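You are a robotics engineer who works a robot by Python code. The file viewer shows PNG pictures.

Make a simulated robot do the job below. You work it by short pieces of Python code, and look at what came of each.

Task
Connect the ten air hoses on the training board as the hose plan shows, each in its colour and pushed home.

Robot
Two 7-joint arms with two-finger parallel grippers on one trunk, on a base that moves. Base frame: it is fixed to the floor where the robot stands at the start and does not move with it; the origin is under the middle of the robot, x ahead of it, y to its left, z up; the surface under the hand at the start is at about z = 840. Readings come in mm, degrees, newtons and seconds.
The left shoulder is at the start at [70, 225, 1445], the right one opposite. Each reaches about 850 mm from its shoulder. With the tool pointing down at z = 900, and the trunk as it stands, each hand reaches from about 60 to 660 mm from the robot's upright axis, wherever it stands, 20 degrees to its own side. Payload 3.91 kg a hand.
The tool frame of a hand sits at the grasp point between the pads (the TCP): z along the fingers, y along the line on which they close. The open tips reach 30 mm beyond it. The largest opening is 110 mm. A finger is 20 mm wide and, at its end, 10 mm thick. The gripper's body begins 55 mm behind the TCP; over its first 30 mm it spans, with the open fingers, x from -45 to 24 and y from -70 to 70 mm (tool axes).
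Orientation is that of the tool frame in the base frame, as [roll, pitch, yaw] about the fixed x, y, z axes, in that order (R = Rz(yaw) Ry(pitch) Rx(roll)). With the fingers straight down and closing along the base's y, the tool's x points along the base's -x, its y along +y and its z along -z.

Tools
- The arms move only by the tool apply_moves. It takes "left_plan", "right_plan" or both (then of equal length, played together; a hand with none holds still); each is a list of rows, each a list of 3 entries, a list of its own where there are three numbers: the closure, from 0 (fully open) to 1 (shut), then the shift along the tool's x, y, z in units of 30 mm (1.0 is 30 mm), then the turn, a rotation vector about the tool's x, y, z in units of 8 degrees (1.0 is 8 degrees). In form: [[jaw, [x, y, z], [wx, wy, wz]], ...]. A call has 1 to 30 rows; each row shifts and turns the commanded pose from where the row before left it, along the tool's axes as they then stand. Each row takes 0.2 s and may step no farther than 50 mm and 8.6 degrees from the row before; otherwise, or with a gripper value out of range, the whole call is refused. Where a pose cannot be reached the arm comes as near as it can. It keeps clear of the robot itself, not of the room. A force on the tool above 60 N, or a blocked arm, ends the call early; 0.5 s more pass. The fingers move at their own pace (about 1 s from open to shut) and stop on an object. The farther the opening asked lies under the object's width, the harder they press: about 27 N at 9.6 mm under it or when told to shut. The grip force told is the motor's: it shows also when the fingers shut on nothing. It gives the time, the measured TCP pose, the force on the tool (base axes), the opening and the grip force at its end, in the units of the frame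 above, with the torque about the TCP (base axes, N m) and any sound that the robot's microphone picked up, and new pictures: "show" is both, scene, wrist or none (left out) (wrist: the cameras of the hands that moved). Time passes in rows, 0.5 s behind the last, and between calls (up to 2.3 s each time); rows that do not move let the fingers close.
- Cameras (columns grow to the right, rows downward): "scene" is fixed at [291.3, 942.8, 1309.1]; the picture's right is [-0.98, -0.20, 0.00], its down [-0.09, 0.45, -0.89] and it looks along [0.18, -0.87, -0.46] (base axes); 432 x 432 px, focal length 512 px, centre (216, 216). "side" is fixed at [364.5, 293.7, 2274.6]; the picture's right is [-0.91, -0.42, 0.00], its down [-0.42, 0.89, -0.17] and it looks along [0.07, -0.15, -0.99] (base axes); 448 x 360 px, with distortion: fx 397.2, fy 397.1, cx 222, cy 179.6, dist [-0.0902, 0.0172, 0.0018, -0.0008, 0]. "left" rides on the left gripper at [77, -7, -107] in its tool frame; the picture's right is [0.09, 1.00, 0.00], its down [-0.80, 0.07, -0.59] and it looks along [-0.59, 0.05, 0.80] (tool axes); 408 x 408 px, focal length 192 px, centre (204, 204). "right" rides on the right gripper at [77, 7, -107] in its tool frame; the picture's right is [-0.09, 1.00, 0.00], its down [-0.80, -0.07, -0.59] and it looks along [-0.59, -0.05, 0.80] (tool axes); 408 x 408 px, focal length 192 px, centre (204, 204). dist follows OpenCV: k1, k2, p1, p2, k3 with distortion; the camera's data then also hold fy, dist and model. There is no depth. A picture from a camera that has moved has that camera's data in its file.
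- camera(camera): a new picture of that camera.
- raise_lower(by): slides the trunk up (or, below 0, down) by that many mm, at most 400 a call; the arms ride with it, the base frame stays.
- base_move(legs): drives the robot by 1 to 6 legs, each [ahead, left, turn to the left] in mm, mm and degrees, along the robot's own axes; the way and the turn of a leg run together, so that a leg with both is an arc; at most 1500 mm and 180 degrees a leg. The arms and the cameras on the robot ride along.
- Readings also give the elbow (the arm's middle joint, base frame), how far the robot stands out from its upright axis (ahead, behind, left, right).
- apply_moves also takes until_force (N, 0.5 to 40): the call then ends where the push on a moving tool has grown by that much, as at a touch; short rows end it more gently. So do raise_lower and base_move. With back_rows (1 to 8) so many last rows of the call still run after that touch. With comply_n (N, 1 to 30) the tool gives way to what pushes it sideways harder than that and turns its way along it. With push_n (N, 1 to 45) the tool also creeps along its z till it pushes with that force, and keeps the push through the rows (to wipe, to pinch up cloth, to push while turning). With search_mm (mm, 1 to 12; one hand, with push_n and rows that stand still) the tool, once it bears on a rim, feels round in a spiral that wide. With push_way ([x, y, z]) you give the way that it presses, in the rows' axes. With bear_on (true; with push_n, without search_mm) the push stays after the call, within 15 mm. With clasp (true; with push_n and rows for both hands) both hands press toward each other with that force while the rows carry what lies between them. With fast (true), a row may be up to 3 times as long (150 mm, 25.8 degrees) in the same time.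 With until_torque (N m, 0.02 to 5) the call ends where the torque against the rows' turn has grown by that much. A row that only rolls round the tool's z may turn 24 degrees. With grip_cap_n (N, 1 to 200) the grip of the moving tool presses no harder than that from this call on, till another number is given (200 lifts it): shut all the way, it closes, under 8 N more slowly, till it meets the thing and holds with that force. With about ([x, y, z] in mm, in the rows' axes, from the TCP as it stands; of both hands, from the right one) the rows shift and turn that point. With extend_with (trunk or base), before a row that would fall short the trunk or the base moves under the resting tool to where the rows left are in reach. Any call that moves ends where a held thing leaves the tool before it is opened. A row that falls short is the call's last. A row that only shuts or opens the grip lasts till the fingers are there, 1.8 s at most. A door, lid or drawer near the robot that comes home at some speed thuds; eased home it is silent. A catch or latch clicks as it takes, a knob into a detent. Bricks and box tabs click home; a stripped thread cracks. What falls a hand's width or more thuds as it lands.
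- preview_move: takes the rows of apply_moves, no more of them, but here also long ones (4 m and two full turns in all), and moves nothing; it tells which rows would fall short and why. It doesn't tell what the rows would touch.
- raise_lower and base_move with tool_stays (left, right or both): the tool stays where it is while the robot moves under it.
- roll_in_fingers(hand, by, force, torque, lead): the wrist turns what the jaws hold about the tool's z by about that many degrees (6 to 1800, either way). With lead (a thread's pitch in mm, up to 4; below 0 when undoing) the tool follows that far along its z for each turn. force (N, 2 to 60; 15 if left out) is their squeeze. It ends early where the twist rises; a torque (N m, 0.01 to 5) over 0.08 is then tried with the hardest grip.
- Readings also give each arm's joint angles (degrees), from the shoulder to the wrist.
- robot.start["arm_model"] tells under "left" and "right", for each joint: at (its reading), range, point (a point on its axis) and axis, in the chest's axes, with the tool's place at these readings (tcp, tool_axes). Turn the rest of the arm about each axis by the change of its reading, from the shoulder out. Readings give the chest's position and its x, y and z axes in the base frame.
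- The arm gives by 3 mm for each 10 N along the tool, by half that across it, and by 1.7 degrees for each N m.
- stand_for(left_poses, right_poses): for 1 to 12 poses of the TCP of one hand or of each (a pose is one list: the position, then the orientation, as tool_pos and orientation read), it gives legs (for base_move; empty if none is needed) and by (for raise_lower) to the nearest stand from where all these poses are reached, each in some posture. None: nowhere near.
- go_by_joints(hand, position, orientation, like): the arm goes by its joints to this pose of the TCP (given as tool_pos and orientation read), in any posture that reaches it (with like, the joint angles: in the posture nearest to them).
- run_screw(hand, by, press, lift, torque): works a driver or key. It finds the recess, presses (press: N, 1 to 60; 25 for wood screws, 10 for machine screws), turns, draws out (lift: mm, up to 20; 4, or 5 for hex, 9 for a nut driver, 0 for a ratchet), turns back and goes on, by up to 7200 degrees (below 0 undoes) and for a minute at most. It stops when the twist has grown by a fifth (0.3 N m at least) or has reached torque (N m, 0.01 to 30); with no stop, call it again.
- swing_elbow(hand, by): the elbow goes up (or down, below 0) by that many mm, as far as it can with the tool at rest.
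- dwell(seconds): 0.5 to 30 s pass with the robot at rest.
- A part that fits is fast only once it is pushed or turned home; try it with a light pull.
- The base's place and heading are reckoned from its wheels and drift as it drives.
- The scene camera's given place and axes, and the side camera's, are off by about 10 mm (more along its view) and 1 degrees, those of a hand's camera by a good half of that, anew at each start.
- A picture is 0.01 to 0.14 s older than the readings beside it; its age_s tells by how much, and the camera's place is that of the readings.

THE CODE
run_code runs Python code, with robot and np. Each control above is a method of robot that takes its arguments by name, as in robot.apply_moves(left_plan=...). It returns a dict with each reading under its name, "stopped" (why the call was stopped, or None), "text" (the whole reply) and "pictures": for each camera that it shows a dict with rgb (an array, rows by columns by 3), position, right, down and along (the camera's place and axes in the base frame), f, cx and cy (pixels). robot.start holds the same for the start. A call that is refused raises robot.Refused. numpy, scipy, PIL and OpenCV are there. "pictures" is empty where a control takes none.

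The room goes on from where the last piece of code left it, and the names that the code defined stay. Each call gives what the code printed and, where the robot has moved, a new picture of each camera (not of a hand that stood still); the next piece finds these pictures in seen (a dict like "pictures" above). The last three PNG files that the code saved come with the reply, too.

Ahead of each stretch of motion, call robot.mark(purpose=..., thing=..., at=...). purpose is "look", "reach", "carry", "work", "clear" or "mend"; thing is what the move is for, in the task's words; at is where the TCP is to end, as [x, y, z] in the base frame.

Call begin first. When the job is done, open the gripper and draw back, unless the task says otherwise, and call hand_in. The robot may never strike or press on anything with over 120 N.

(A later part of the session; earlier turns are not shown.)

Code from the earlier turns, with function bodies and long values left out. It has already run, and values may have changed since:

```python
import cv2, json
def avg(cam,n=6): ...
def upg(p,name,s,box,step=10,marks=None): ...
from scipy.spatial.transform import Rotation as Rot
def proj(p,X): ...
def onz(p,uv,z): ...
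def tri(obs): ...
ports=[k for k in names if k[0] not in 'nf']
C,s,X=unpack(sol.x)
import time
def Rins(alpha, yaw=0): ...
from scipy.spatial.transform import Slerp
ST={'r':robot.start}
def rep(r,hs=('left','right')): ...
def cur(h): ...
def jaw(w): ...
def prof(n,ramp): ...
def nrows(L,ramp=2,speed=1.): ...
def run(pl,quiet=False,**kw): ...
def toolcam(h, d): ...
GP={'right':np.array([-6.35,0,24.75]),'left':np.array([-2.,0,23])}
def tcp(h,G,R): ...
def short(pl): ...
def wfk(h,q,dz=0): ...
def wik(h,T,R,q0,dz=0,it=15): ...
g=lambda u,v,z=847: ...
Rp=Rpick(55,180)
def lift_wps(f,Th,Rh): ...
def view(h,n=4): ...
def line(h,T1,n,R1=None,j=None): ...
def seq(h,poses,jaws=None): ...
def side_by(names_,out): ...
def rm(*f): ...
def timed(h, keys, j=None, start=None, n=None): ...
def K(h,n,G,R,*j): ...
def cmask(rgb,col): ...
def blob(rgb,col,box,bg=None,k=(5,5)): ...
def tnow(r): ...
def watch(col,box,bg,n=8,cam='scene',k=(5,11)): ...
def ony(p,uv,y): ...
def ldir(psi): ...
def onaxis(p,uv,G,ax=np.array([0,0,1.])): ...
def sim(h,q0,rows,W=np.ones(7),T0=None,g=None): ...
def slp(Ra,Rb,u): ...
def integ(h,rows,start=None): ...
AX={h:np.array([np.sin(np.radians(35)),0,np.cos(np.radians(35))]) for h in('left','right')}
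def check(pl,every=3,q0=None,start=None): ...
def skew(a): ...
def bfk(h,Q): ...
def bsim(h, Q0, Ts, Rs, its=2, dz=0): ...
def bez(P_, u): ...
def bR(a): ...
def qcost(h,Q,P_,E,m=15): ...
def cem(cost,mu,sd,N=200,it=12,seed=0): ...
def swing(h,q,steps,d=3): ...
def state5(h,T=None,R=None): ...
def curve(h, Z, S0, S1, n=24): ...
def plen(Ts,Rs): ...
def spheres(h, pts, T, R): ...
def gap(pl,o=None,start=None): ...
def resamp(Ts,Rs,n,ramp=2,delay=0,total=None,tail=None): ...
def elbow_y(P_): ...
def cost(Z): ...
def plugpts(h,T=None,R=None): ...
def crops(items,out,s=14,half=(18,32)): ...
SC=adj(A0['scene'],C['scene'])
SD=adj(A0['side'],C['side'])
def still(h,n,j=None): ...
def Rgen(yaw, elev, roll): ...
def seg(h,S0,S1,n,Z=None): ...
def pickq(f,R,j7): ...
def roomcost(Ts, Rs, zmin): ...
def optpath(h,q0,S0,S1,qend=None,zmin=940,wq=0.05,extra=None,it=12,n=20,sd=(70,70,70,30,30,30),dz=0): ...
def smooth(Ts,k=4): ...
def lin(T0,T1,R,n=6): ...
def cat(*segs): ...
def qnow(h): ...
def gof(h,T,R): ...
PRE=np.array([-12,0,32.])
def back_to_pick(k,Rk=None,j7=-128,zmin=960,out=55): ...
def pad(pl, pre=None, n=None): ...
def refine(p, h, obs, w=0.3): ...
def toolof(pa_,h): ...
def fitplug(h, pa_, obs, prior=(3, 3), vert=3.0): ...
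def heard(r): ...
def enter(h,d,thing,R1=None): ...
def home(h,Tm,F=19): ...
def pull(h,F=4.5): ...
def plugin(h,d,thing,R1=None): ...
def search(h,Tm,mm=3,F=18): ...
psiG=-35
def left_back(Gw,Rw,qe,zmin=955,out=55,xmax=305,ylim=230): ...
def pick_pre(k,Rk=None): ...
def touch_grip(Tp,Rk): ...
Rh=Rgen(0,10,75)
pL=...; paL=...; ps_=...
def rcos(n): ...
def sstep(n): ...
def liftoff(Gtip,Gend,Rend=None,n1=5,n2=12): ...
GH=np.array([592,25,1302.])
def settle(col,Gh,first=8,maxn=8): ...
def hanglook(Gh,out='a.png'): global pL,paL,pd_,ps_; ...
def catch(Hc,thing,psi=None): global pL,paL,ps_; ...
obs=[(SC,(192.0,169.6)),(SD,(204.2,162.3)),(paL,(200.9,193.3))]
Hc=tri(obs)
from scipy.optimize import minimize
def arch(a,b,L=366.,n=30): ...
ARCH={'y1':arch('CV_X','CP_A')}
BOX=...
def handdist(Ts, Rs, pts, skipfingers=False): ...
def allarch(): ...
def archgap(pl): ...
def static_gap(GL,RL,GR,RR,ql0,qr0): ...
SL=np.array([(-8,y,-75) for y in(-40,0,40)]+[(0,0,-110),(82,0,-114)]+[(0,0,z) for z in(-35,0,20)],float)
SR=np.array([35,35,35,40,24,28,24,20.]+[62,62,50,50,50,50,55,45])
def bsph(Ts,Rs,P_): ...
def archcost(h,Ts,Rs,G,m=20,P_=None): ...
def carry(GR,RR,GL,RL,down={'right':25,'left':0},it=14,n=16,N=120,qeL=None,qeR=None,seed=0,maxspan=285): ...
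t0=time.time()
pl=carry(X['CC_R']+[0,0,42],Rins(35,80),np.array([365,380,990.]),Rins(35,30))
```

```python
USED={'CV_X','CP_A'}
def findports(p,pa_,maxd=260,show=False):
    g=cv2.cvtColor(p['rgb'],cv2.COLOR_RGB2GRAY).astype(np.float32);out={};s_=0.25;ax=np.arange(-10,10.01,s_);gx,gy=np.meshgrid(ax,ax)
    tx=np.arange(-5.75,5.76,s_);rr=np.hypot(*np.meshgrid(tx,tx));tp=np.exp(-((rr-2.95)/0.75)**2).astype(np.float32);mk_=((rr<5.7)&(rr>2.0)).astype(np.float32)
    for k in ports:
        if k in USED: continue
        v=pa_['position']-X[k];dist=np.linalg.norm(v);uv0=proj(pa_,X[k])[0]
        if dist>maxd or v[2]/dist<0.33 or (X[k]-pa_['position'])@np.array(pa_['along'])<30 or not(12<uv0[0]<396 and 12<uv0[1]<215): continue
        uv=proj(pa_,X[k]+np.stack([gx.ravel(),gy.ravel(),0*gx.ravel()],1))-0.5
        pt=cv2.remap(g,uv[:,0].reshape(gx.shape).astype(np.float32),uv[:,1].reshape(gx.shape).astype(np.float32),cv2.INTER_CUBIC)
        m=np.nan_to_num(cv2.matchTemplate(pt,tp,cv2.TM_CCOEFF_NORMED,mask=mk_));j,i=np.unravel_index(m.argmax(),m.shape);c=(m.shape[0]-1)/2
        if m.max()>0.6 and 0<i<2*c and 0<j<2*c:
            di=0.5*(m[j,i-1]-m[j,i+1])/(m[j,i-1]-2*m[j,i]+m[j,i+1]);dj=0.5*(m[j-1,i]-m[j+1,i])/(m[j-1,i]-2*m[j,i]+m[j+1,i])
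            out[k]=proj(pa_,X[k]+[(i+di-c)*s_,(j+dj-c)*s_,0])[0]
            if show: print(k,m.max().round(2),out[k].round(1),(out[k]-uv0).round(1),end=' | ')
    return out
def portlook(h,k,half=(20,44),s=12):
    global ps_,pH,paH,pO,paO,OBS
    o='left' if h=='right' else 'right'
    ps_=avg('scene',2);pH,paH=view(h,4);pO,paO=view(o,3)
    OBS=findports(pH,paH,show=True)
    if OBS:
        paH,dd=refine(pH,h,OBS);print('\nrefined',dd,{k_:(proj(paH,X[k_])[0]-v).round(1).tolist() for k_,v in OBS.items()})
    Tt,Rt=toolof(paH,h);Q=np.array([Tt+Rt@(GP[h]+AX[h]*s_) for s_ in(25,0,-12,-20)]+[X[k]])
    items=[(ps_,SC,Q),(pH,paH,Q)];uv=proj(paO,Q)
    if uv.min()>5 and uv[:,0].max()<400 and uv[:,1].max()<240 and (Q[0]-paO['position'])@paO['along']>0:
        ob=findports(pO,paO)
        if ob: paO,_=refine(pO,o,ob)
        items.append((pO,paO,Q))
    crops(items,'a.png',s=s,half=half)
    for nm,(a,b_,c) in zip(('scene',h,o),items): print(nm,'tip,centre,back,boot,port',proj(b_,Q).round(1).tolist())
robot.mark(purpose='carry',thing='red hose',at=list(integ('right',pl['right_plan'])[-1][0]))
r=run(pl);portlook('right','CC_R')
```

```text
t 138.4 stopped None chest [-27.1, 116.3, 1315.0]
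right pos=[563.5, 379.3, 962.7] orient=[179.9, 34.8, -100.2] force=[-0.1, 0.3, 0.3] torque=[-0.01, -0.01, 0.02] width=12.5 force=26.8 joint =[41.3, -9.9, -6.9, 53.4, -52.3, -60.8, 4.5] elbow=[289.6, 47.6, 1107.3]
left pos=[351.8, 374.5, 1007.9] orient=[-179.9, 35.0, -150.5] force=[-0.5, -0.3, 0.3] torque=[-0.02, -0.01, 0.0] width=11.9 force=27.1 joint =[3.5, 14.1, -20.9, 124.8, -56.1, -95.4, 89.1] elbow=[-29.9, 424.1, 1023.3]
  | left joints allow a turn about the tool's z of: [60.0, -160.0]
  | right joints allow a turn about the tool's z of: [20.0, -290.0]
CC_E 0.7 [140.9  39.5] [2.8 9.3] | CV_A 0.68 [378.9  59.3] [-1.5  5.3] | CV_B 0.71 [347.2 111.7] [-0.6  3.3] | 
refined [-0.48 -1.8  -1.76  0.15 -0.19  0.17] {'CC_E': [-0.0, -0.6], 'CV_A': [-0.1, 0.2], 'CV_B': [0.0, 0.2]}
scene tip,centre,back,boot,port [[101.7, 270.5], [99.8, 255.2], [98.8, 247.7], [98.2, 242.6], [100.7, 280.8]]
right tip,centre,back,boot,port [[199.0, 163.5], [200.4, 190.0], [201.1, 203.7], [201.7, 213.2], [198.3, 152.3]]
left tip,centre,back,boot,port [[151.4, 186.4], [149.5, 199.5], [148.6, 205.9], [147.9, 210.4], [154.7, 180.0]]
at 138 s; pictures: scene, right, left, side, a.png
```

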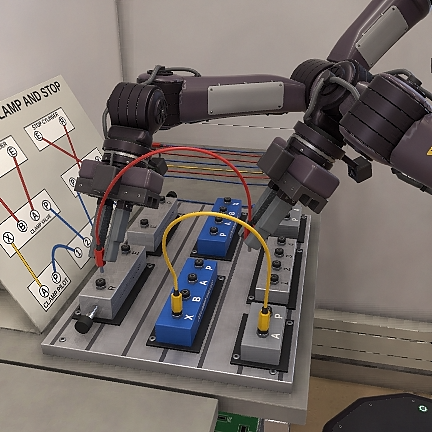

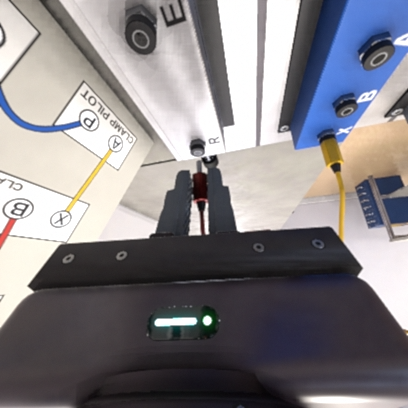

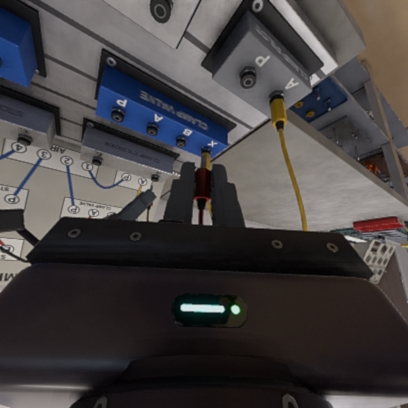

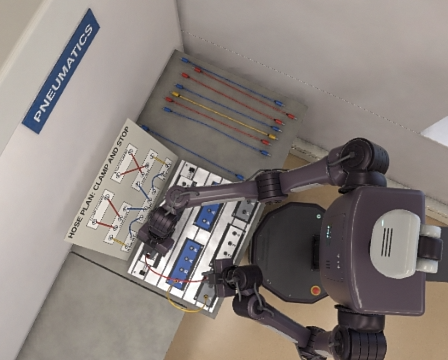

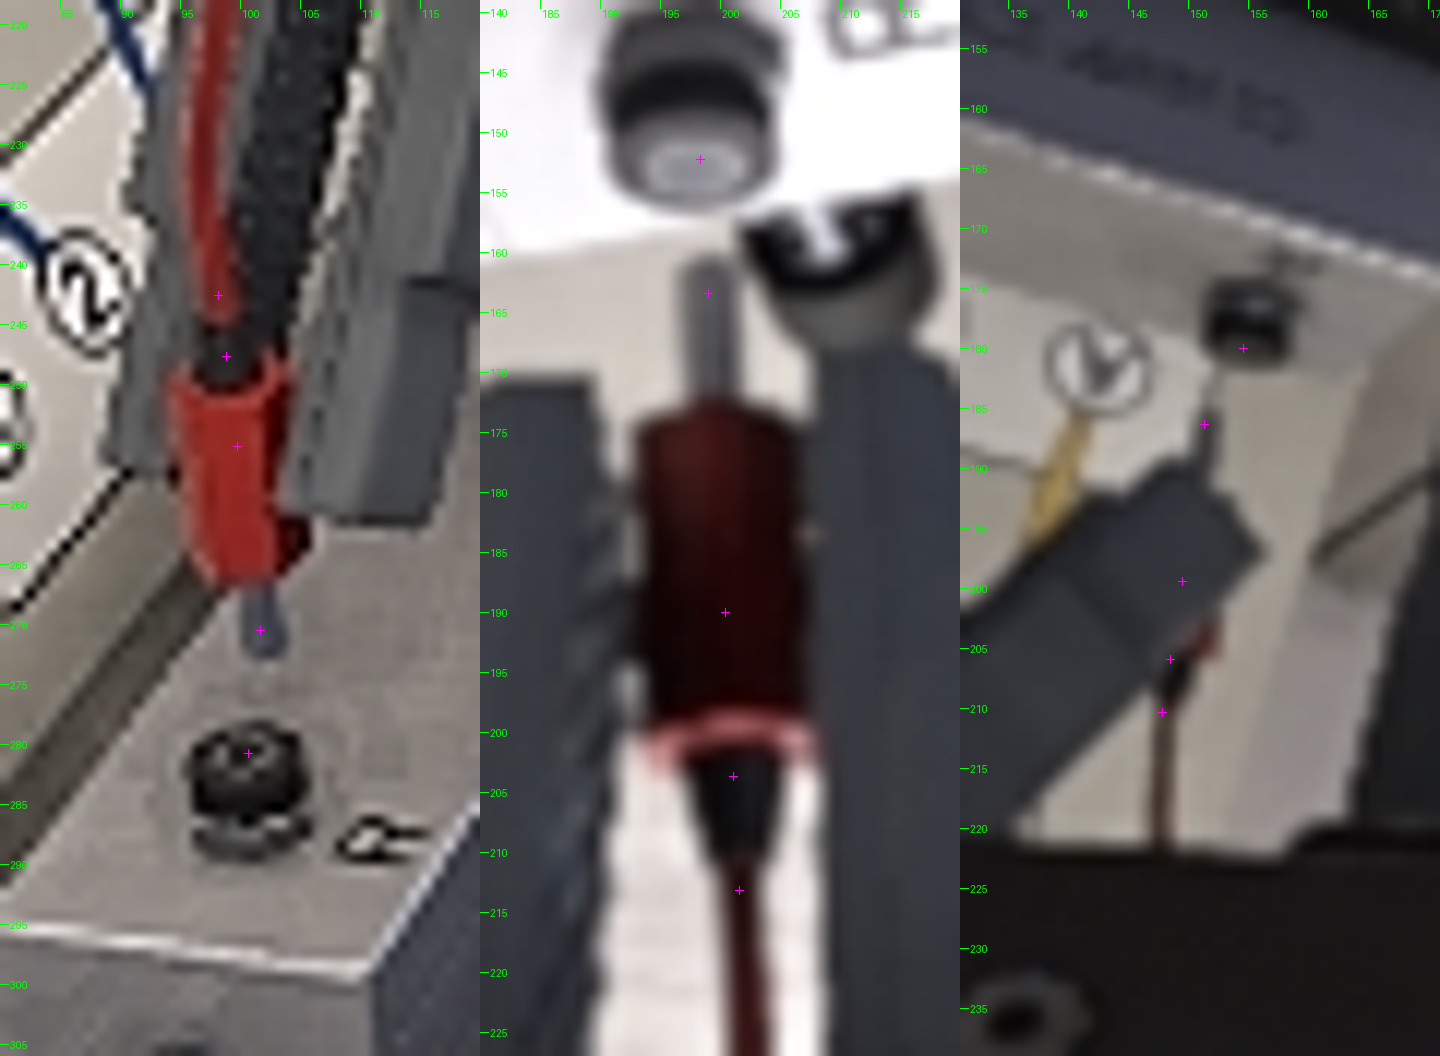

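```python
def solve(h,k,hand,scene,other=None,port=None,vert=1.5):
    global paH
    ob=dict(OBS)
    if port is not None: ob[k]=np.array(port)
    paH,dd=refine(pH,h,ob)
    o=[(paH,25,hand[0],.4),(paH,-12,hand[1],.5)]
    if scene[0] is not None: o.append((SC,25,scene[0],.5))
    if scene[1] is not None: o.append((SC,-12,scene[1],.4))
    if other:
        for s_,uv in other: o.append((paO,s_,uv,.6))
    tip,z,Tt,Rt=fitplug(h,paH,o,vert=vert);d=X[k]-tip
    ax=Rt@np.array([np.sin(np.radians(35+z[2])),0,np.cos(np.radians(35+z[2]))])
    print('to mouth',d,'axis',ax.round(3),'tool by sight - reading',Tt-cur(h)[0]);return d
d=solve('right','CC_R',[(199.1,160.9),(200.8,201.8)],[(102.2,271.9),(98.8,249.3)],[(25,(152.0,184.5))],port=(198.0,152.7))
def plugin(h,k,d,thing):
    Tm,dep=enter(h,d,thing)
    if dep<5:
        r=search(h,Tm);hd=heard(r);dep=Tm[2]-cur(h)[0][2]
    else: dep,hd,r=home(h,Tm)
    ok=False
    if hd or dep>12.5:
        u,st=pull(h);ok=bool(st) and u<2.5
    print('OK' if ok else 'NOT OK',hd);ST['Tm']=Tm
    if ok: USED.add(k)
    ps_=avg('scene',2);p_,pa_=view(h,3);Tt,Rt=toolof(pa_,h);Q=np.vstack([plugpts(h,Tt,Rt),X[k]]);crops([(ps_,SC,Q),(p_,pa_,Q)],'a.png',s=10,half=(24,36));return ok
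ok=plugin('right','CC_R',d,'red hose')
```

```text
plug in hand [-6.5  27.89  0.96  0.02  0.01] res [-0.2  0.6  0.4 -1.  -0.2 -0.   0.1  0.1 -0.7  1. ]
to mouth [  1.4    4.61 -12.09] axis [-0.01 -0.02 -1.  ] tool by sight - reading [ 0.32 -1.71 -0.89]
enter: depth 7.2 force [1.9, 1.9, 0.3] [] stopped in row 8 (
press: depth 12.5 force [-0.4, -1.2, 2.8] ['heard: snap'] stopped in row 7 (
pull: rose 0.2 force [2.5, 1.1, -2.3] [] stopped in row 5 (
OK ['heard: snap']
at 144 s; pictures: scene, right, side, a.png
```

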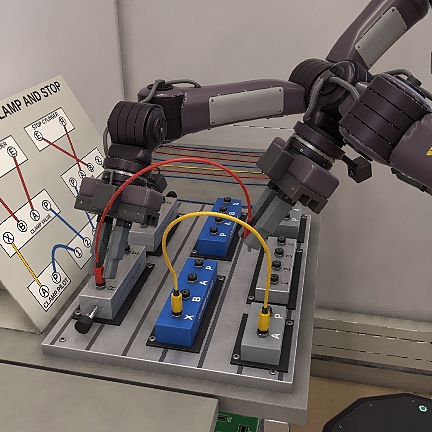

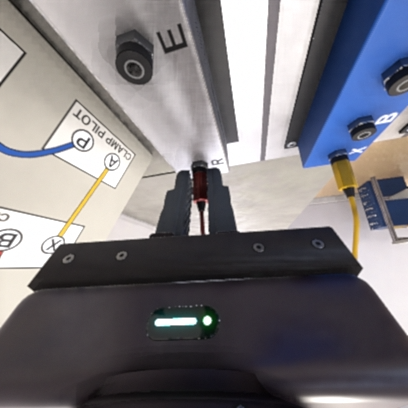

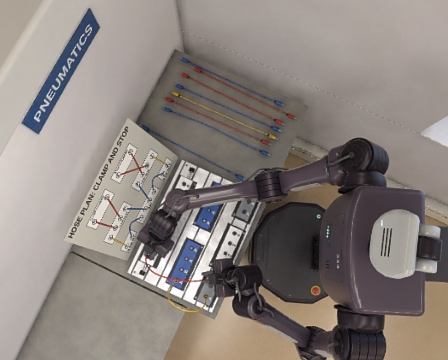

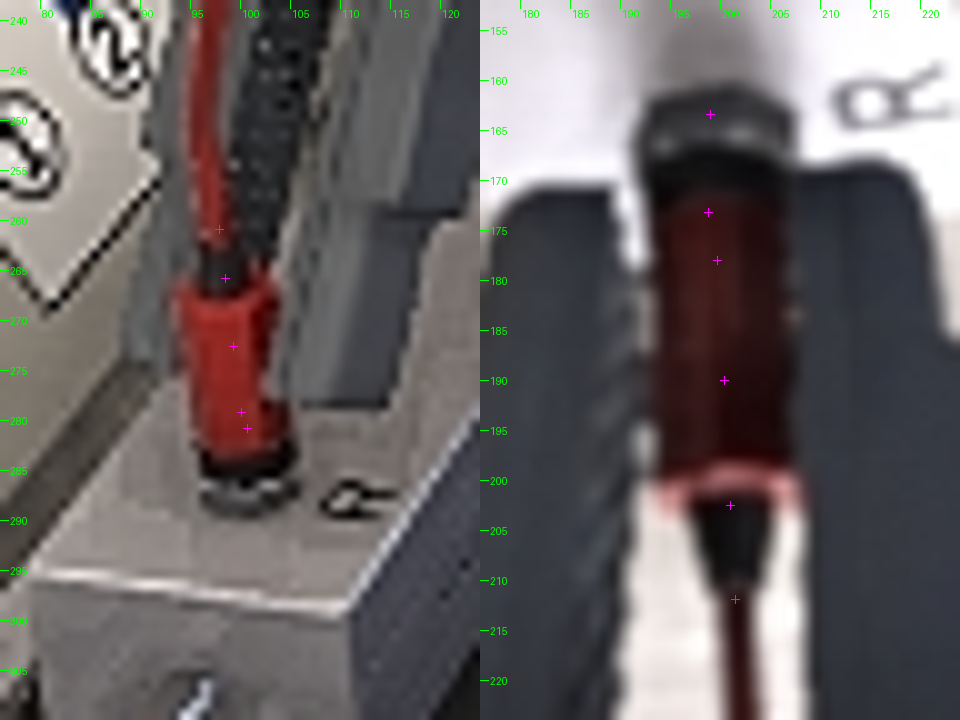

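```python
def back_to_pick(k,Rk=None,j7=-128,zmin=960,out=55,up_=15,dz=0):
    Rk=Rp if Rk is None else Rk
    T,R=cur('right');T1=T-R[:,2]*out+[0,0,up_];s1=lin(T,T1,R)
    q1=bsim('right',qnow('right'),(s1[0]+wfk('right',qnow('right'))[0]-T)[None],s1[1][None])[0][0,-1]
    G2=X[k]+[-45,0,85];qe=pickq(G2,Rk,j7)
    ex=lambda Ts,Rs,G,Q,P_:0.5*archcost('right',Ts,Rs,G-Rs@AX['right']*20)
    Ts,Rs,b=optpath('right',q1,(gof('right',T1,R),R),(G2,Rk),qe,zmin,wq=0.15,extra=ex);print('cost',b[0].round(),b[1].round(),'want',qe.round())
    Ts,Rs=cat(s1,(Ts,Rs),lin(Ts[-1],tcp('right',X[k]+PRE,Rk),Rk));return smooth(Ts),Rs
def after_right(knext,kport,psi,delay=6,nl=10,Rk=None,via=None,w=22,**kw):
    Ts,Rs=back_to_pick(knext,Rk,**kw);psr=resamp(Ts,Rs,None,2);print([gof('right',*p_).round().astype(int).tolist() for p_ in psr[::3]])
    Rl=Rins(35,psi);G=X[kport];G0=state5('left');via=np.array(via) if via is not None else np.r_[G[:2]+(G0[:2]-G[:2])*0.12,G[2]+70]
    pl={'right_plan':[[jaw(22),[0,0,0],[0,0,0]]]+seq('right',psr,[jaw(22)]*6+[jaw(w)]*(len(psr)-6))['right_plan']}
    pl.update(timed('left',[K('left',nl-3,via,slp(cur('left')[1],Rl,.9)),K('left',nl,G+[0,0,44],Rl)]));pl=pad(pl,{'left':delay})
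    o=check(pl);print('gap',gap(pl,o),'wall',elbow_y(np.array([x[2] for x in o['right']])).min().round());archgap(pl);pv=short(pl);print(pv);return pl,'every row' in pv[1]
pl,ok=after_right('f4','CV_B',35)
if ok and min(gap(pl))>40:
    robot.mark(purpose='carry',thing='red hose',at=list(tcp('left',X['CV_B']+[0,0,44],Rins(35,35))))
    r=run(pl);portlook('left','CV_B')
```

```text
cost 145.0 [  -1.   41.  143.   58.  -39.   16.  -54. -128.  -12.    3.  -12.   40.] want [   3.   43.    0.   84.  -15.  -34. -127.]
[[568, 398, 935], [572, 348, 1000], [589, 277, 1024], [607, 178, 1025], [626, 69, 1004], [650, -34, 972], [688, -121, 942], [751, -157, 892]]
right end q [  12.   40.   -8.   69.  -10.  -26. -132.] min margin [ 63.  13. 132.  45.  13.  49.  40.] err 0.0 elbow y min -263 z min 1049 end elbow [ 239. -227. 1091.]
left end q [ 24.  21. -38. 103. -49. -86. 102.] min margin [ 69.  37. 109.  19.  28.  20.  70.] err 0.0 elbow y min 425 z min 1023 end elbow [  49.  484. 1060.]
hose span (of 325) [216, 201, 203, 215, 233, 272, 330, 396, 463, 528, 586, 618]
gap [102, 103, 108, 105, 109, 118, 127, 138, 155, 177, 204, 230, 251, 273, 295, 317, 338, 359, 380, 400, 402, 397, 390, 387] wall -337.0
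right to arches [63, 68, 82, 106, 124, 143, 166, 192, 223, 256, 292, 327, 359, 390, 417, 439, 460, 482, 504, 524, 542, 552, 555, 557] tip 125
left to arches [33, 33, 33, 33, 33, 33, 28, 21, 13, 11, 12, 13, 16, 20, 18, 16, 16, 16, 16, 16, 16, 16, 16, 16] tip 40
(24, 'every row is in reach')
t 150.5 stopped None chest [-27.4, 113.1, 1315.6]
right pos=[743.2, -156.4, 898.8] orient=[179.9, -54.8, 0.3] force=[-0.2, 0.1, 0.5] torque=[-0.03, -0.01, 0.03] width=21.6 force=0.0 joint =[12.9, 39.9, -8.9, 68.1, -10.1, -26.1, -131.6] elbow=[242.0, -228.4, 1092.3]
left pos=[436.5, 386.4, 962.6] orient=[179.7, 34.9, -145.2] force=[0.1, 0.7, 1.4] torque=[0.0, 0.0, -0.01] width=11.9 force=27.3 joint =[23.7, 20.6, -37.2, 102.6, -47.4, -86.0, 99.9] elbow=[45.0, 478.8, 1059.5]
  | left joints allow a turn about the tool's z of: [310.0, -190.0]
  | right joints allow a turn about the tool's z of: [360.0, -120.0]
CV_A 0.81 [164.6 112. ] [3.4 1.7] | CV_B 0.84 [205.9 135.6] [2.5 1.2] | CV_P 0.82 [107.3  79.2] [5.1 2.4] | 
refined [-1.64 -0.36 -1.17  0.09 -0.18 -0.08] {'CV_A': [-0.1, -0.1], 'CV_B': [0.1, 0.0], 'CV_P': [-0.4, -0.0]}
scene tip,centre,back,boot,port [[184.5, 279.7], [183.9, 264.1], [183.7, 256.4], [183.5, 251.2], [184.9, 291.4]]
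left tip,centre,back,boot,port [[204.2, 154.2], [202.7, 181.4], [202.0, 195.5], [201.4, 205.2], [206.0, 135.6]]
at 150 s; pictures: scene, right, left, side, a.png
```

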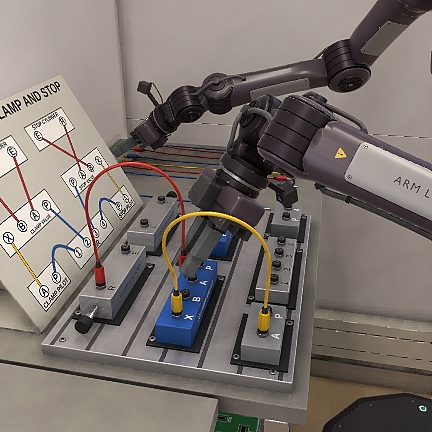

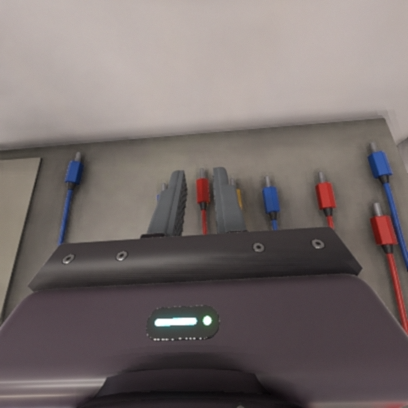

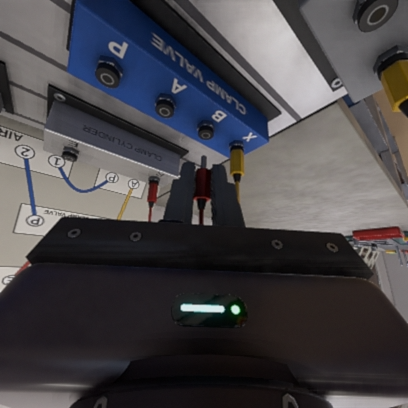

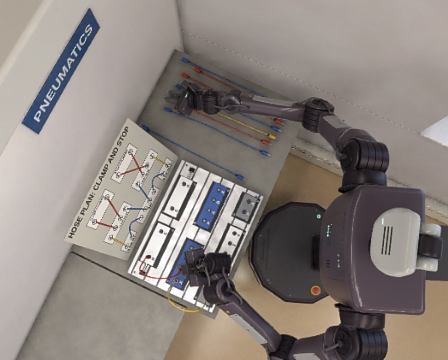

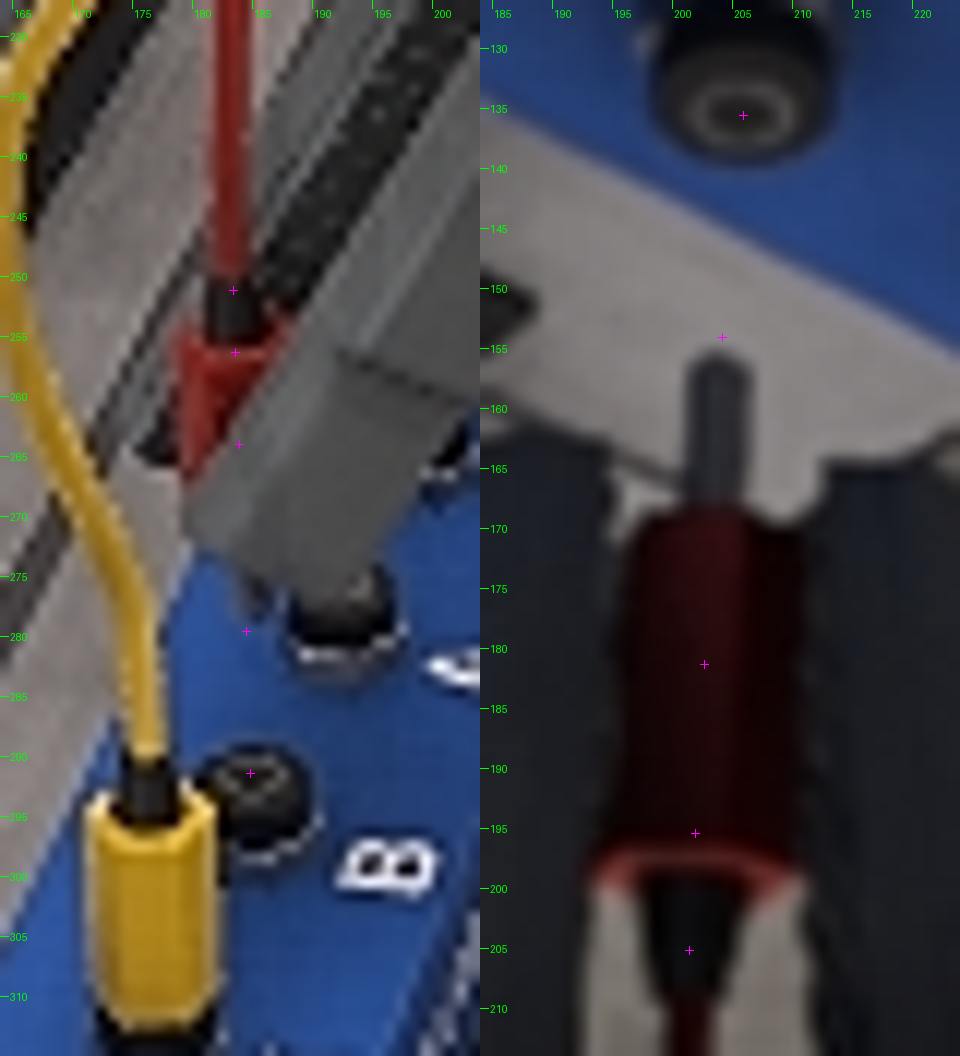

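```python
d=solve('left','CV_B',[(203.9,155.9),(201.6,199.8)],[(185.2,277.8),(183.5,254.5)],vert=3)
ok=plugin('left','CV_B',d,'red hose')
```

```text
plug in hand [-4.45 20.93  2.73 -0.09 -0.  ] res [ 0.2  0.9  0.1 -1.4  0.5 -0.5 -0.3  0. ]
to mouth [  0.92   1.68 -21.85] axis [-0.04 -0.03 -1.  ] tool by sight - reading [-0.28 -0.13 -0.48]
enter: depth 0.8 force [-0.1, 0.3, 0.2] [] stopped in row 8 (
t 155.1 stopped stopped in row 2 (left hand): it sank and bears again, or is held from two sides; the commanded pose is now the measured one chest [-28.3, 113.6, 1314.2]
left pos=[437.6, 387.8, 930.5] orient=[179.6, 36.3, -144.8] force=[-3.0, -0.2, 1.5] torque=[0.02, 0.12, 0.01] width=11.9 force=27.5 joint =[28.9, 26.8, -49.7, 99.9, -38.7, -80.3, 103.6] elbow=[53.7, 513.4, 1079.4]
  | left joints allow a turn about the tool's z of: [360.0, -190.0]
  | the left tool went since the first touch: [-0.8, -0.2, -8.4]
  | stopped in row 2 (left hand): it sank and bears again, or is held from two sides; the commanded pose is now the measured one
moved [ 1.  -0.2 -9.4] depth 10.245702942567505
NOT OK []
at 155 s; pictures: scene, left, side, a.png
```

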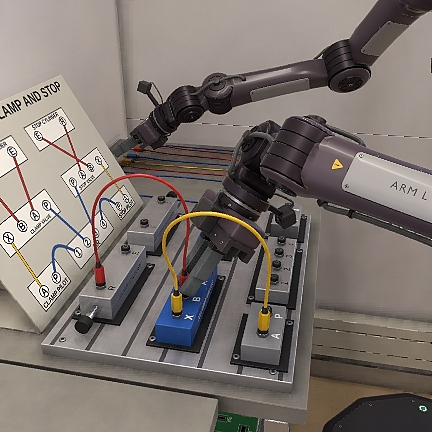

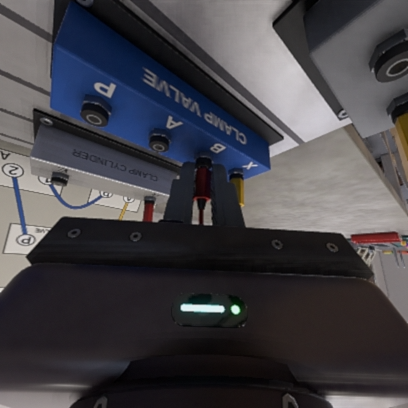

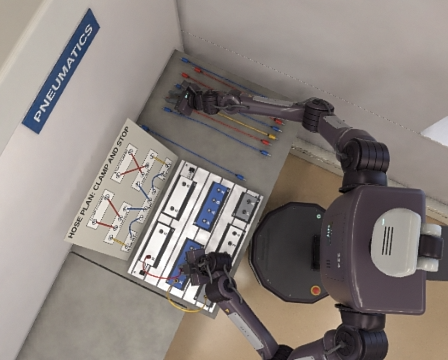

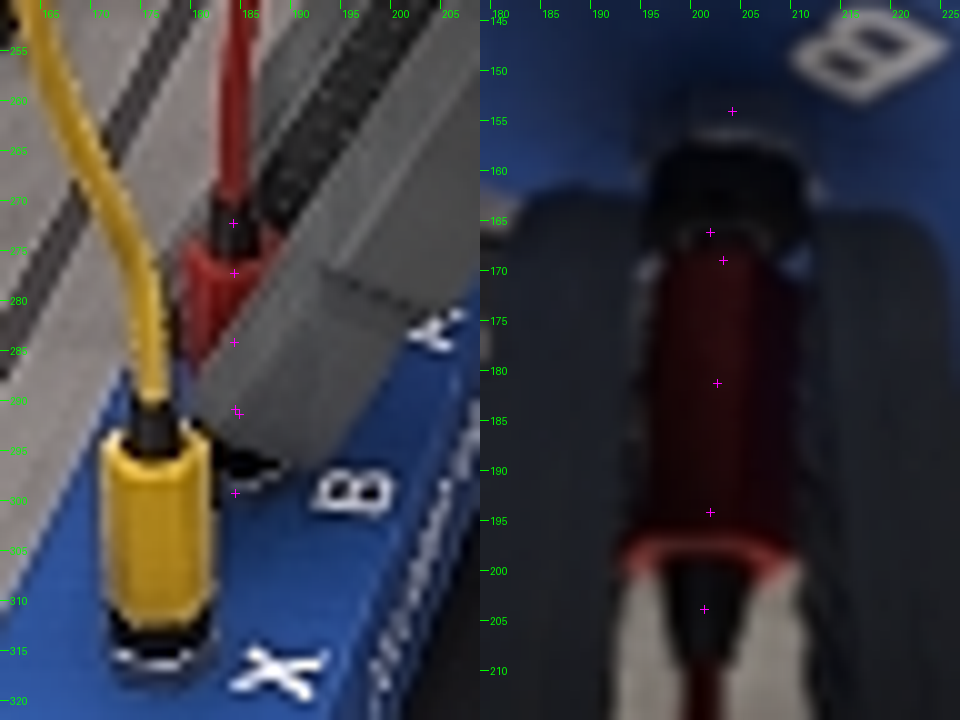

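```python
Tm=ST['Tm']
dep,hd,r=home('left',Tm,F=24);rep(r,['left'])
ps_=avg('scene',2);p_,pa_=view('left',3);Tt,Rt=toolof(pa_,'left');Q=np.vstack([plugpts('left',Tt,Rt),X['CV_B']]);crops([(ps_,SC,Q),(p_,pa_,Q)],'a.png',s=10,half=(24,36))
```

```text
press: depth 10.4 force [-3.6, -0.8, 3.9] [] stopped in row 5 (
t 156.6 stopped stopped in row 5 (left hand): the force on the tool changed by as much as was asked; the commanded pose now lies on the row's line, as far along as the tool got chest [-28.1, 113.4, 1313.9]
left pos=[437.1, 387.6, 930.3] orient=[179.7, 36.9, -144.8] force=[-3.6, -0.8, 3.9] torque=[0.01, 0.06, 0.04] width=11.9 force=27.1 joint =[29.6, 27.7, -51.5, 100.2, -36.9, -79.8, 103.6] elbow=[53.1, 517.9, 1080.3]
  | left joints allow a turn about the tool's z of: [360.0, -190.0]
  | stopped in row 5 (left hand): the force on the tool changed by as much as was asked; the commanded pose now lies on the row's line, as far along as the tool got
at 157 s; pictures: scene, side, a.png
```

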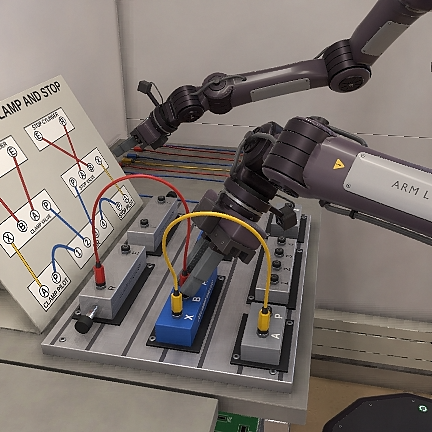

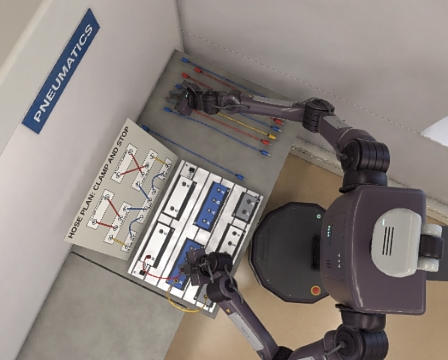

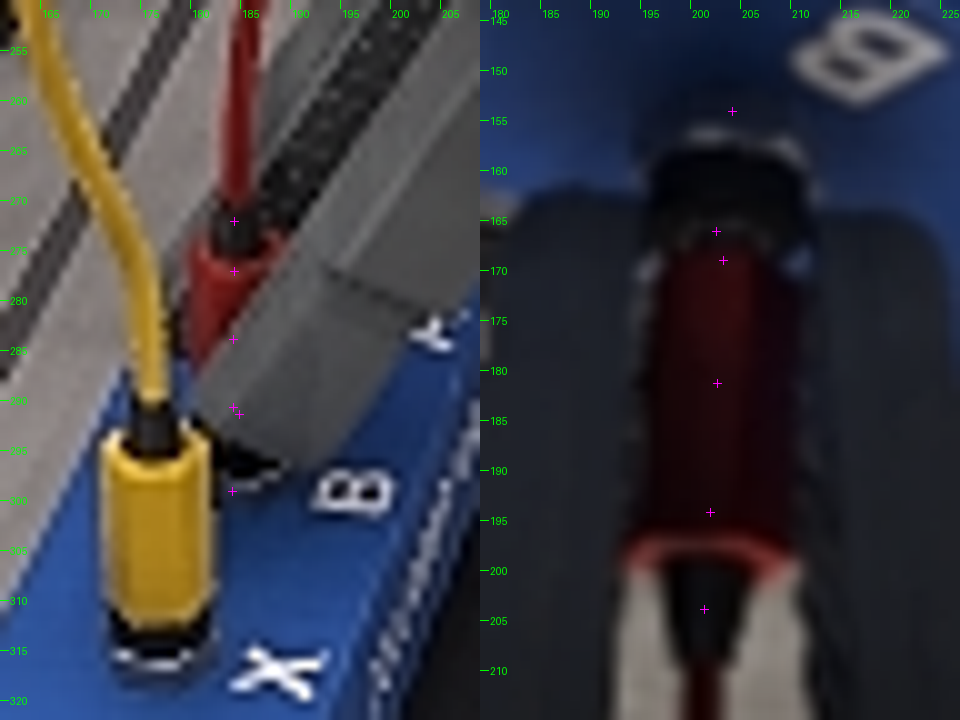

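```python
robot.mark(purpose='mend',thing='red hose',at=list(cur('left')[0]+[0,0,5]))
GP['left']=np.array([-5.,0,25.5])
Rl=Rins(35,35);T,R=cur('left')
Gs=X['CV_B']+[0,0,11+3.5];T1=tcp('left',Gs,Rl);print(T,T1)
pl=seq('left',[(T,R),((T+T1)/2,slp(R,Rl,.5)),(T1,Rl),(T1,Rl)],[jaw(19),jaw(19),jaw(19),1.0])
r=run(pl)
ps_=avg('scene',2);p_,pa_=view('left',3);Tt,Rt=toolof(pa_,'left');Q=np.vstack([plugpts('left',Tt,Rt),X['CV_B']]);crops([(ps_,SC,Q),(p_,pa_,Q)],'a.png',s=10,half=(24,36))
```

```text
[437.1 387.6 930.3] [433.61 385.32 933.17]
t 159.2 stopped None chest [-27.2, 113.9, 1315.3]
left pos=[434.4, 385.8, 933.3] orient=[-179.9, 34.5, -144.9] force=[-0.2, -1.1, 2.3] torque=[0.02, 0.0, -0.02] width=11.9 force=27.1 joint =[25.7, 24.8, -44.6, 100.4, -41.0, -81.1, 101.1] elbow=[45.6, 500.2, 1069.9]
  | left joints allow a turn about the tool's z of: [360.0, -200.0]
at 159 s; pictures: scene, side, a.png
```

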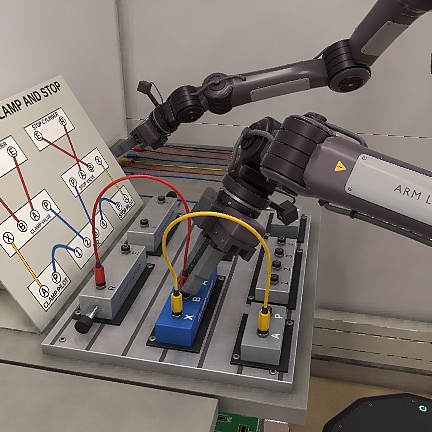

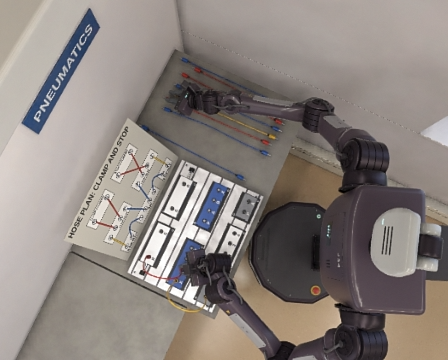

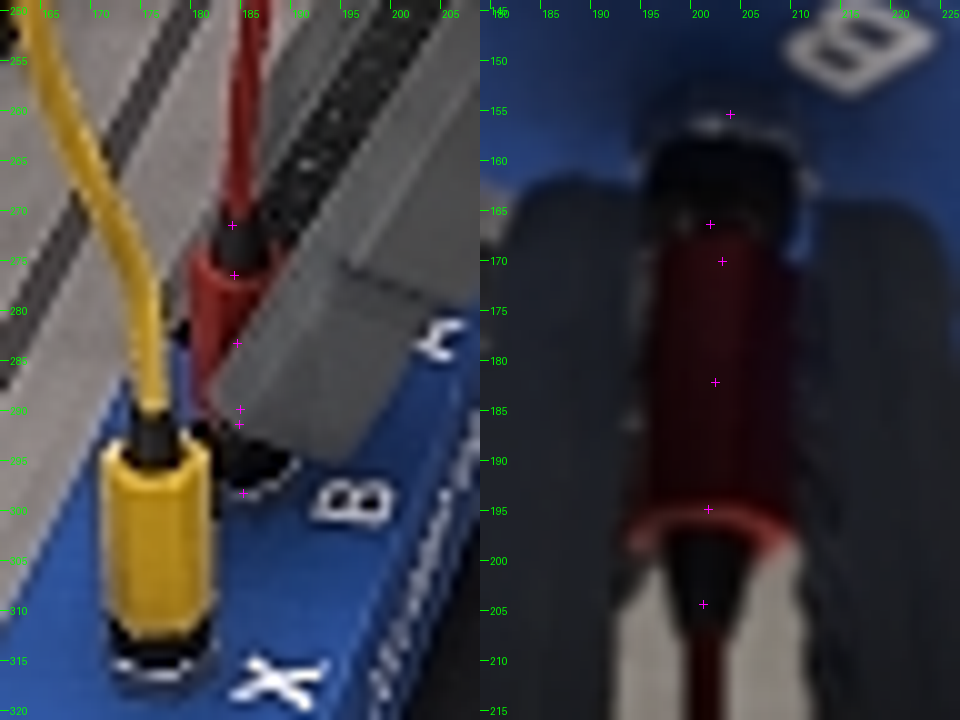

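```python
robot.mark(purpose='work',thing='red hose',at=list(cur('left')[0]-[0,0,4]))
Tm=cur('left')[0]+[0,0,10.4]
dep,hd,r=home('left',Tm,F=19)
if hd: print(pull('left'))
ps_=avg('scene',2);p_,pa_=view('left',3);Tt,Rt=toolof(pa_,'left');Q=np.vstack([plugpts('left',Tt,Rt),X['CV_B']]);crops([(ps_,SC,Q),(p_,pa_,Q)],'a.png',s=10,half=(24,36))
```

```text
press: depth 14.1 force [0.2, -0.6, 2.0] ['heard: snap'] stopped in row 6 (
pull: rose 1.0 force [2.8, 0.4, -3.7] [] NOT STOPPED
(np.float64(1.0), None)
at 162 s; pictures: scene, side, a.png
```

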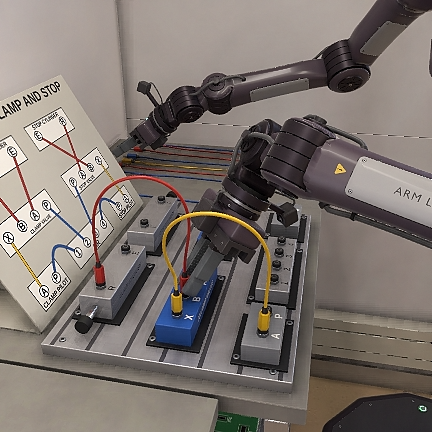

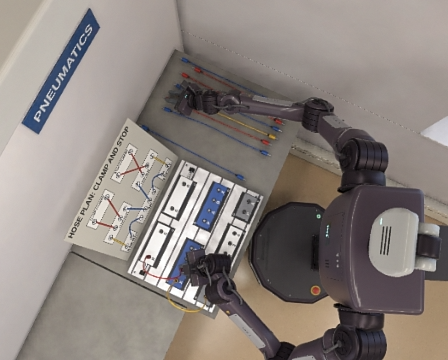

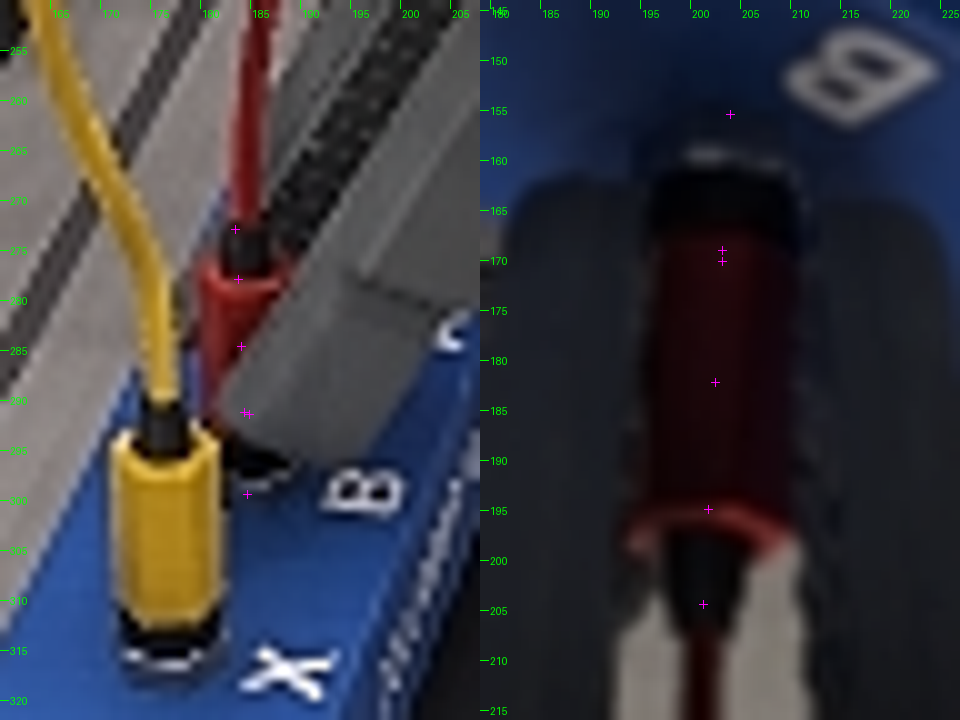

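```python
USED.add('CV_B');ARCH['r1']=arch('CV_B','CC_R')
def sleeve(p,col,uv0,rad=(9,18)):
    m=cmask(p['rgb'],col);u,v=np.round(uv0).astype(int);sub=m[v-rad[1]-4:v+rad[1]+4,u-rad[0]-3:u+rad[0]+3]
    big=cv2.resize(sub,None,fx=4,fy=4,interpolation=cv2.INTER_CUBIC);b_=(big>0.5*np.percentile(big,88)).astype(np.uint8)
    b_=cv2.morphologyEx(b_,cv2.MORPH_OPEN,np.ones((25,25),np.uint8));n,lab,st,ce=cv2.connectedComponentsWithStats(b_)
    c0=np.array(big.shape[::-1])/2;i=1+np.argmin(np.linalg.norm(ce[1:]-c0,axis=1))
    return (ce[i]+0.5)/4+[u-rad[0]-3,v-rad[1]-4],st[i,2:4]/4
def aimpick(k,col,Rk=None):
    Rk=Rp if Rk is None else Rk
    p,_=view('right',4);T,R=cur('right');tc=toolcam('right',C['right']);pa=dict(tc,position=T+R@tc['position'],right=R@tc['right'],down=R@tc['down'],along=R@tc['along'])
    G=X[k].copy();G[2]=846;uv,sz=sleeve(p,col,proj(pa,G)[0]);G1=onz(pa,uv,846.);print('plug seen',G1,'was',G,'size',sz)
    upg(p,'b.png',6,(130,120,280,240),marks=[uv,(*proj(pa,G)[0],(0,255,0))]);return tcp('right',G1,Rk)
def left_back(Gw,Rw,qe,zmin=955,out=50,up_=10):
    T,R=cur('left');T1=T-R[:,2]*out+[0,0,up_];s1=lin(T,T1,R)
    q1=bsim('left',qnow('left'),(s1[0]+wfk('left',qnow('left'))[0]-T)[None],s1[1][None])[0][0,-1]
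    ex=lambda Ts,Rs,G,Q,P_:0.5*archcost('left',Ts,Rs,G-Rs@AX['left']*20)+0.3*(np.clip(200-G[...,0],0,None)**2).max(1)
    Ts,Rs,b=optpath('left',q1,(gof('left',T1,R),R),(Gw,Rw),qe,zmin,wq=0.1,extra=ex);print('cost',b[0].round(),b[1].round())
    Ts,Rs=cat(s1,(Ts,Rs));return smooth(Ts),Rs
def after_left(Tp,Gw,psi,Rk=None,w=22,seed=[34,15,-52,95,-50,-60,65],**kw):
    Rk=Rp if Rk is None else Rk;Rw=Rins(35,psi)
    qe,e=wik('left',tcp('left',Gw,Rw),Rw,seed);Ts,Rs=left_back(Gw,Rw,qe,**kw);psl=resamp(Ts,Rs,None,2);print([gof('left',*p_).round().astype(int).tolist() for p_ in psl[::2]])
    pl={'left_plan':[[jaw(22),[0,0,0],[0,0,0]]]+seq('left',psl,[jaw(22)]*4+[jaw(40)]*(len(psl)-4))['left_plan']}
    if Tp is not None:
        pl.update(timed('right',[(4,Tp+[-1,0,20],Rk),(7,Tp+[0,0,6],Rk)],j=jaw(w)));pl=pad(pl,{'right':max(0,len(psl)-6)})
    o=check(pl);print('gap',min(gap(pl,o)));archgap({'left_plan':pl['left_plan']});pv=short(pl);print(pv);return pl,'every row' in pv[1]
Tp=aimpick('f4','r')
Gw=np.array([532,25,928.])-ldir(psiG)*130+[0,0,45]
pl,ok=after_left(Tp,Gw,psiG,w=18.5)
```

```text
plug seen [ 770.58 -157.82  846.  ] was [ 770.97 -156.54  846.  ] size [11.5 23. ]
cost 61.0 [ 15. -27.  35.   2.  -7.  -8.  12.  19.  12.  -5.  -2.  12.]
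[[443, 392, 926], [428, 355, 971], [434, 287, 984], [435, 216, 985], [431, 153, 978], [426, 108, 974]]
left end q [ 30.   3. -50. 100. -67. -63.  72.] min margin [84. 26. 97. 31. 17. 25. 71.] err 0.0 elbow y min 400 z min 1044 end elbow [ 110.  400. 1059.]
right end q [  17.   38.  -11.   60.   -8.  -22. -134.] min margin [ 79.  61. 136.  58.  74.  89.  38.] err 0.0 elbow y min -232 z min 1089 end elbow [ 256. -216. 1089.]
hose span (of 325) [621, 623, 578, 523, 477, 442, 430]
gap 215
left to arches [-5, 0, 12, 24, 50, 74, 91, 114, 139, 160, 178, 190, 197] tip 13
(13, 'every row is in reach')
at 162 s; pictures: scene, side, b.png
```

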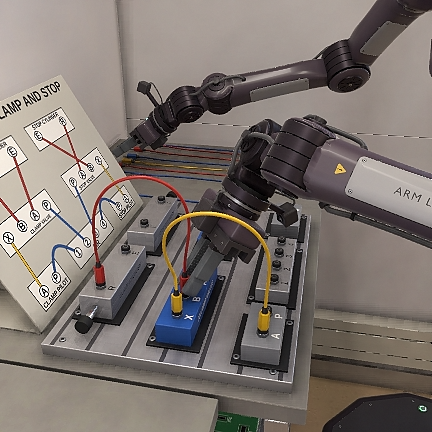

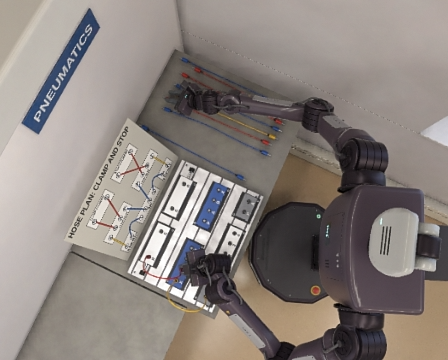

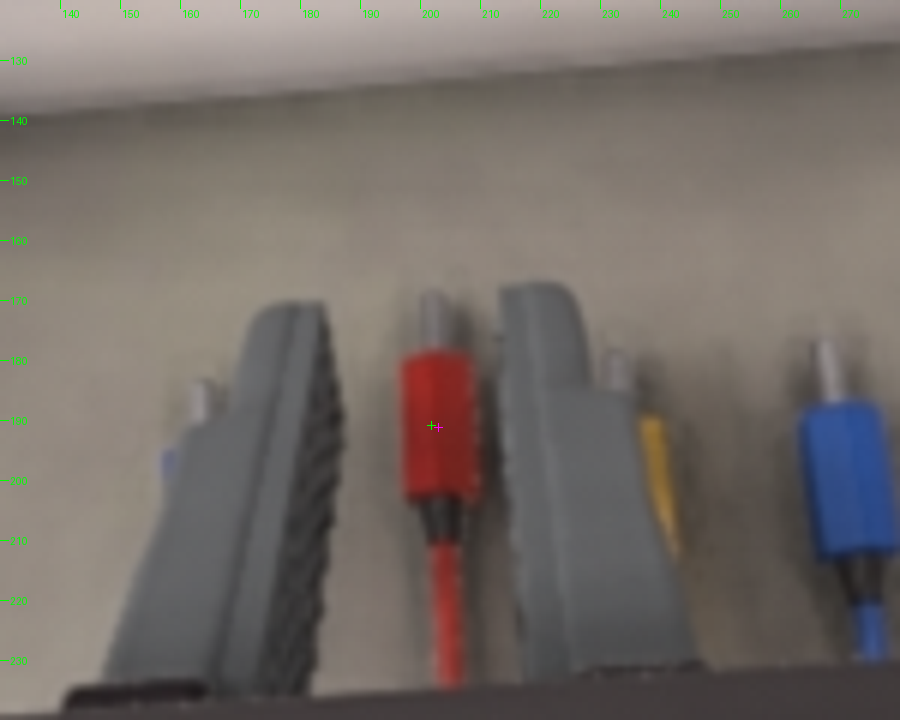

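```python
def lift(f,thing,y1=None,x1=690,go=True):
    y1=f[1] if y1 is None else y1
    pl=timed('right',[K('right',2,f+[-3,0,45],cur('right')[1]),K('right',8,[(x1+15+f[0]-30)/2,(f[1]+y1)/2,1100],Rgen(0,5,38)),K('right',15,[x1,y1,1224],Rh)])
    o=check(pl);w=elbow_y(np.array([x[2] for x in o['right']])).min();print('gap',min(gap(pl,o)),'wall',w.round());pv=short(pl);print(pv)
    if go and 'every row' in pv[1] and w>-400:
        robot.mark(purpose='carry',thing=thing,at=list(tcp('right',GH,Rh)));run(pl);return True
    return False
robot.mark(purpose='clear',thing='red hose',at=list(tcp('left',Gw,Rins(35,psiG))))
r=run(pl)
robot.mark(purpose='reach',thing='red hose',at=list(Tp))
r=touch_grip(Tp,Rp)
p,pa=view('right',3);upg(p,'a.png',8,(165,145,250,235))
if 11.3<r['right_gripper_width']<13.8:
    if lift(X['f4'],'red hose'):
        ps_=avg('scene',2);upg(ps_,'b.png',4,(100,0,340,240),marks=proj(SC,[[x,X['f4'][1],840] for x in range(500,700,50)]))
```

```text
t 166.6 stopped None chest [-26.8, 112.0, 1314.8]
left pos=[412.9, 109.6, 996.6] orient=[179.6, 34.9, 145.1] force=[-0.4, 0.7, 0.5] torque=[-0.04, -0.01, 0.02] width=40.1 force=0.1 joint =[28.4, 0.8, -48.0, 99.2, -68.7, -65.5, 70.9] elbow=[107.3, 391.9, 1054.9]
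right pos=[753.0, -158.7, 874.3] orient=[-179.9, -55.1, 0.2] force=[0.8, -0.3, 0.7] torque=[0.01, 0.05, 0.0] width=18.6 force=0.1 joint =[16.7, 37.8, -11.8, 60.5, -8.0, -21.9, -133.7] elbow=[255.7, -215.6, 1090.5]
  | left joints allow a turn about the tool's z of: [320.0, -60.0]
  | right joints allow a turn about the tool's z of: [360.0, -130.0]
t 169.3 stopped None chest [-26.6, 112.0, 1314.7]
right pos=[755.9, -157.1, 866.4] orient=[-180.0, -54.8, -0.4] force=[-0.2, -1.3, -0.1] torque=[0.0, 0.01, 0.0] width=12.6 force=27.0 joint =[18.0, 36.9, -12.9, 58.1, -7.0, -21.1, -134.0] elbow=[256.8, -210.6, 1089.8]
  | right joints allow a turn about the tool's z of: [360.0, -130.0]
  | a touch in row 5; it went on from row 6
right end q [  8.  35.  45.  94. -61.  -1. -68.] min margin [ 69.  58. 102.  50.  23.  86.  39.] err 0.0 elbow y min -267 z min 1082 end elbow [ 219. -235. 1082.]
gap 214 wall -341.0
(15, 'every row is in reach')
t 172.7 stopped None chest [-27.6, 113.0, 1314.8]
right pos=[669.1, -176.1, 1224.9] orient=[-90.1, -18.1, -56.2] force=[0.1, 0.1, -0.4] torque=[0.02, -0.03, -0.03] width=12.6 force=26.7 joint =[8.2, 35.1, 44.9, 94.6, -61.0, -0.7, -68.3] elbow=[217.4, -230.9, 1086.7]
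  | right joints allow a turn about the tool's z of: [250.0, -140.0]
at 173 s; pictures: scene, right, left, side, a.png, b.png
```

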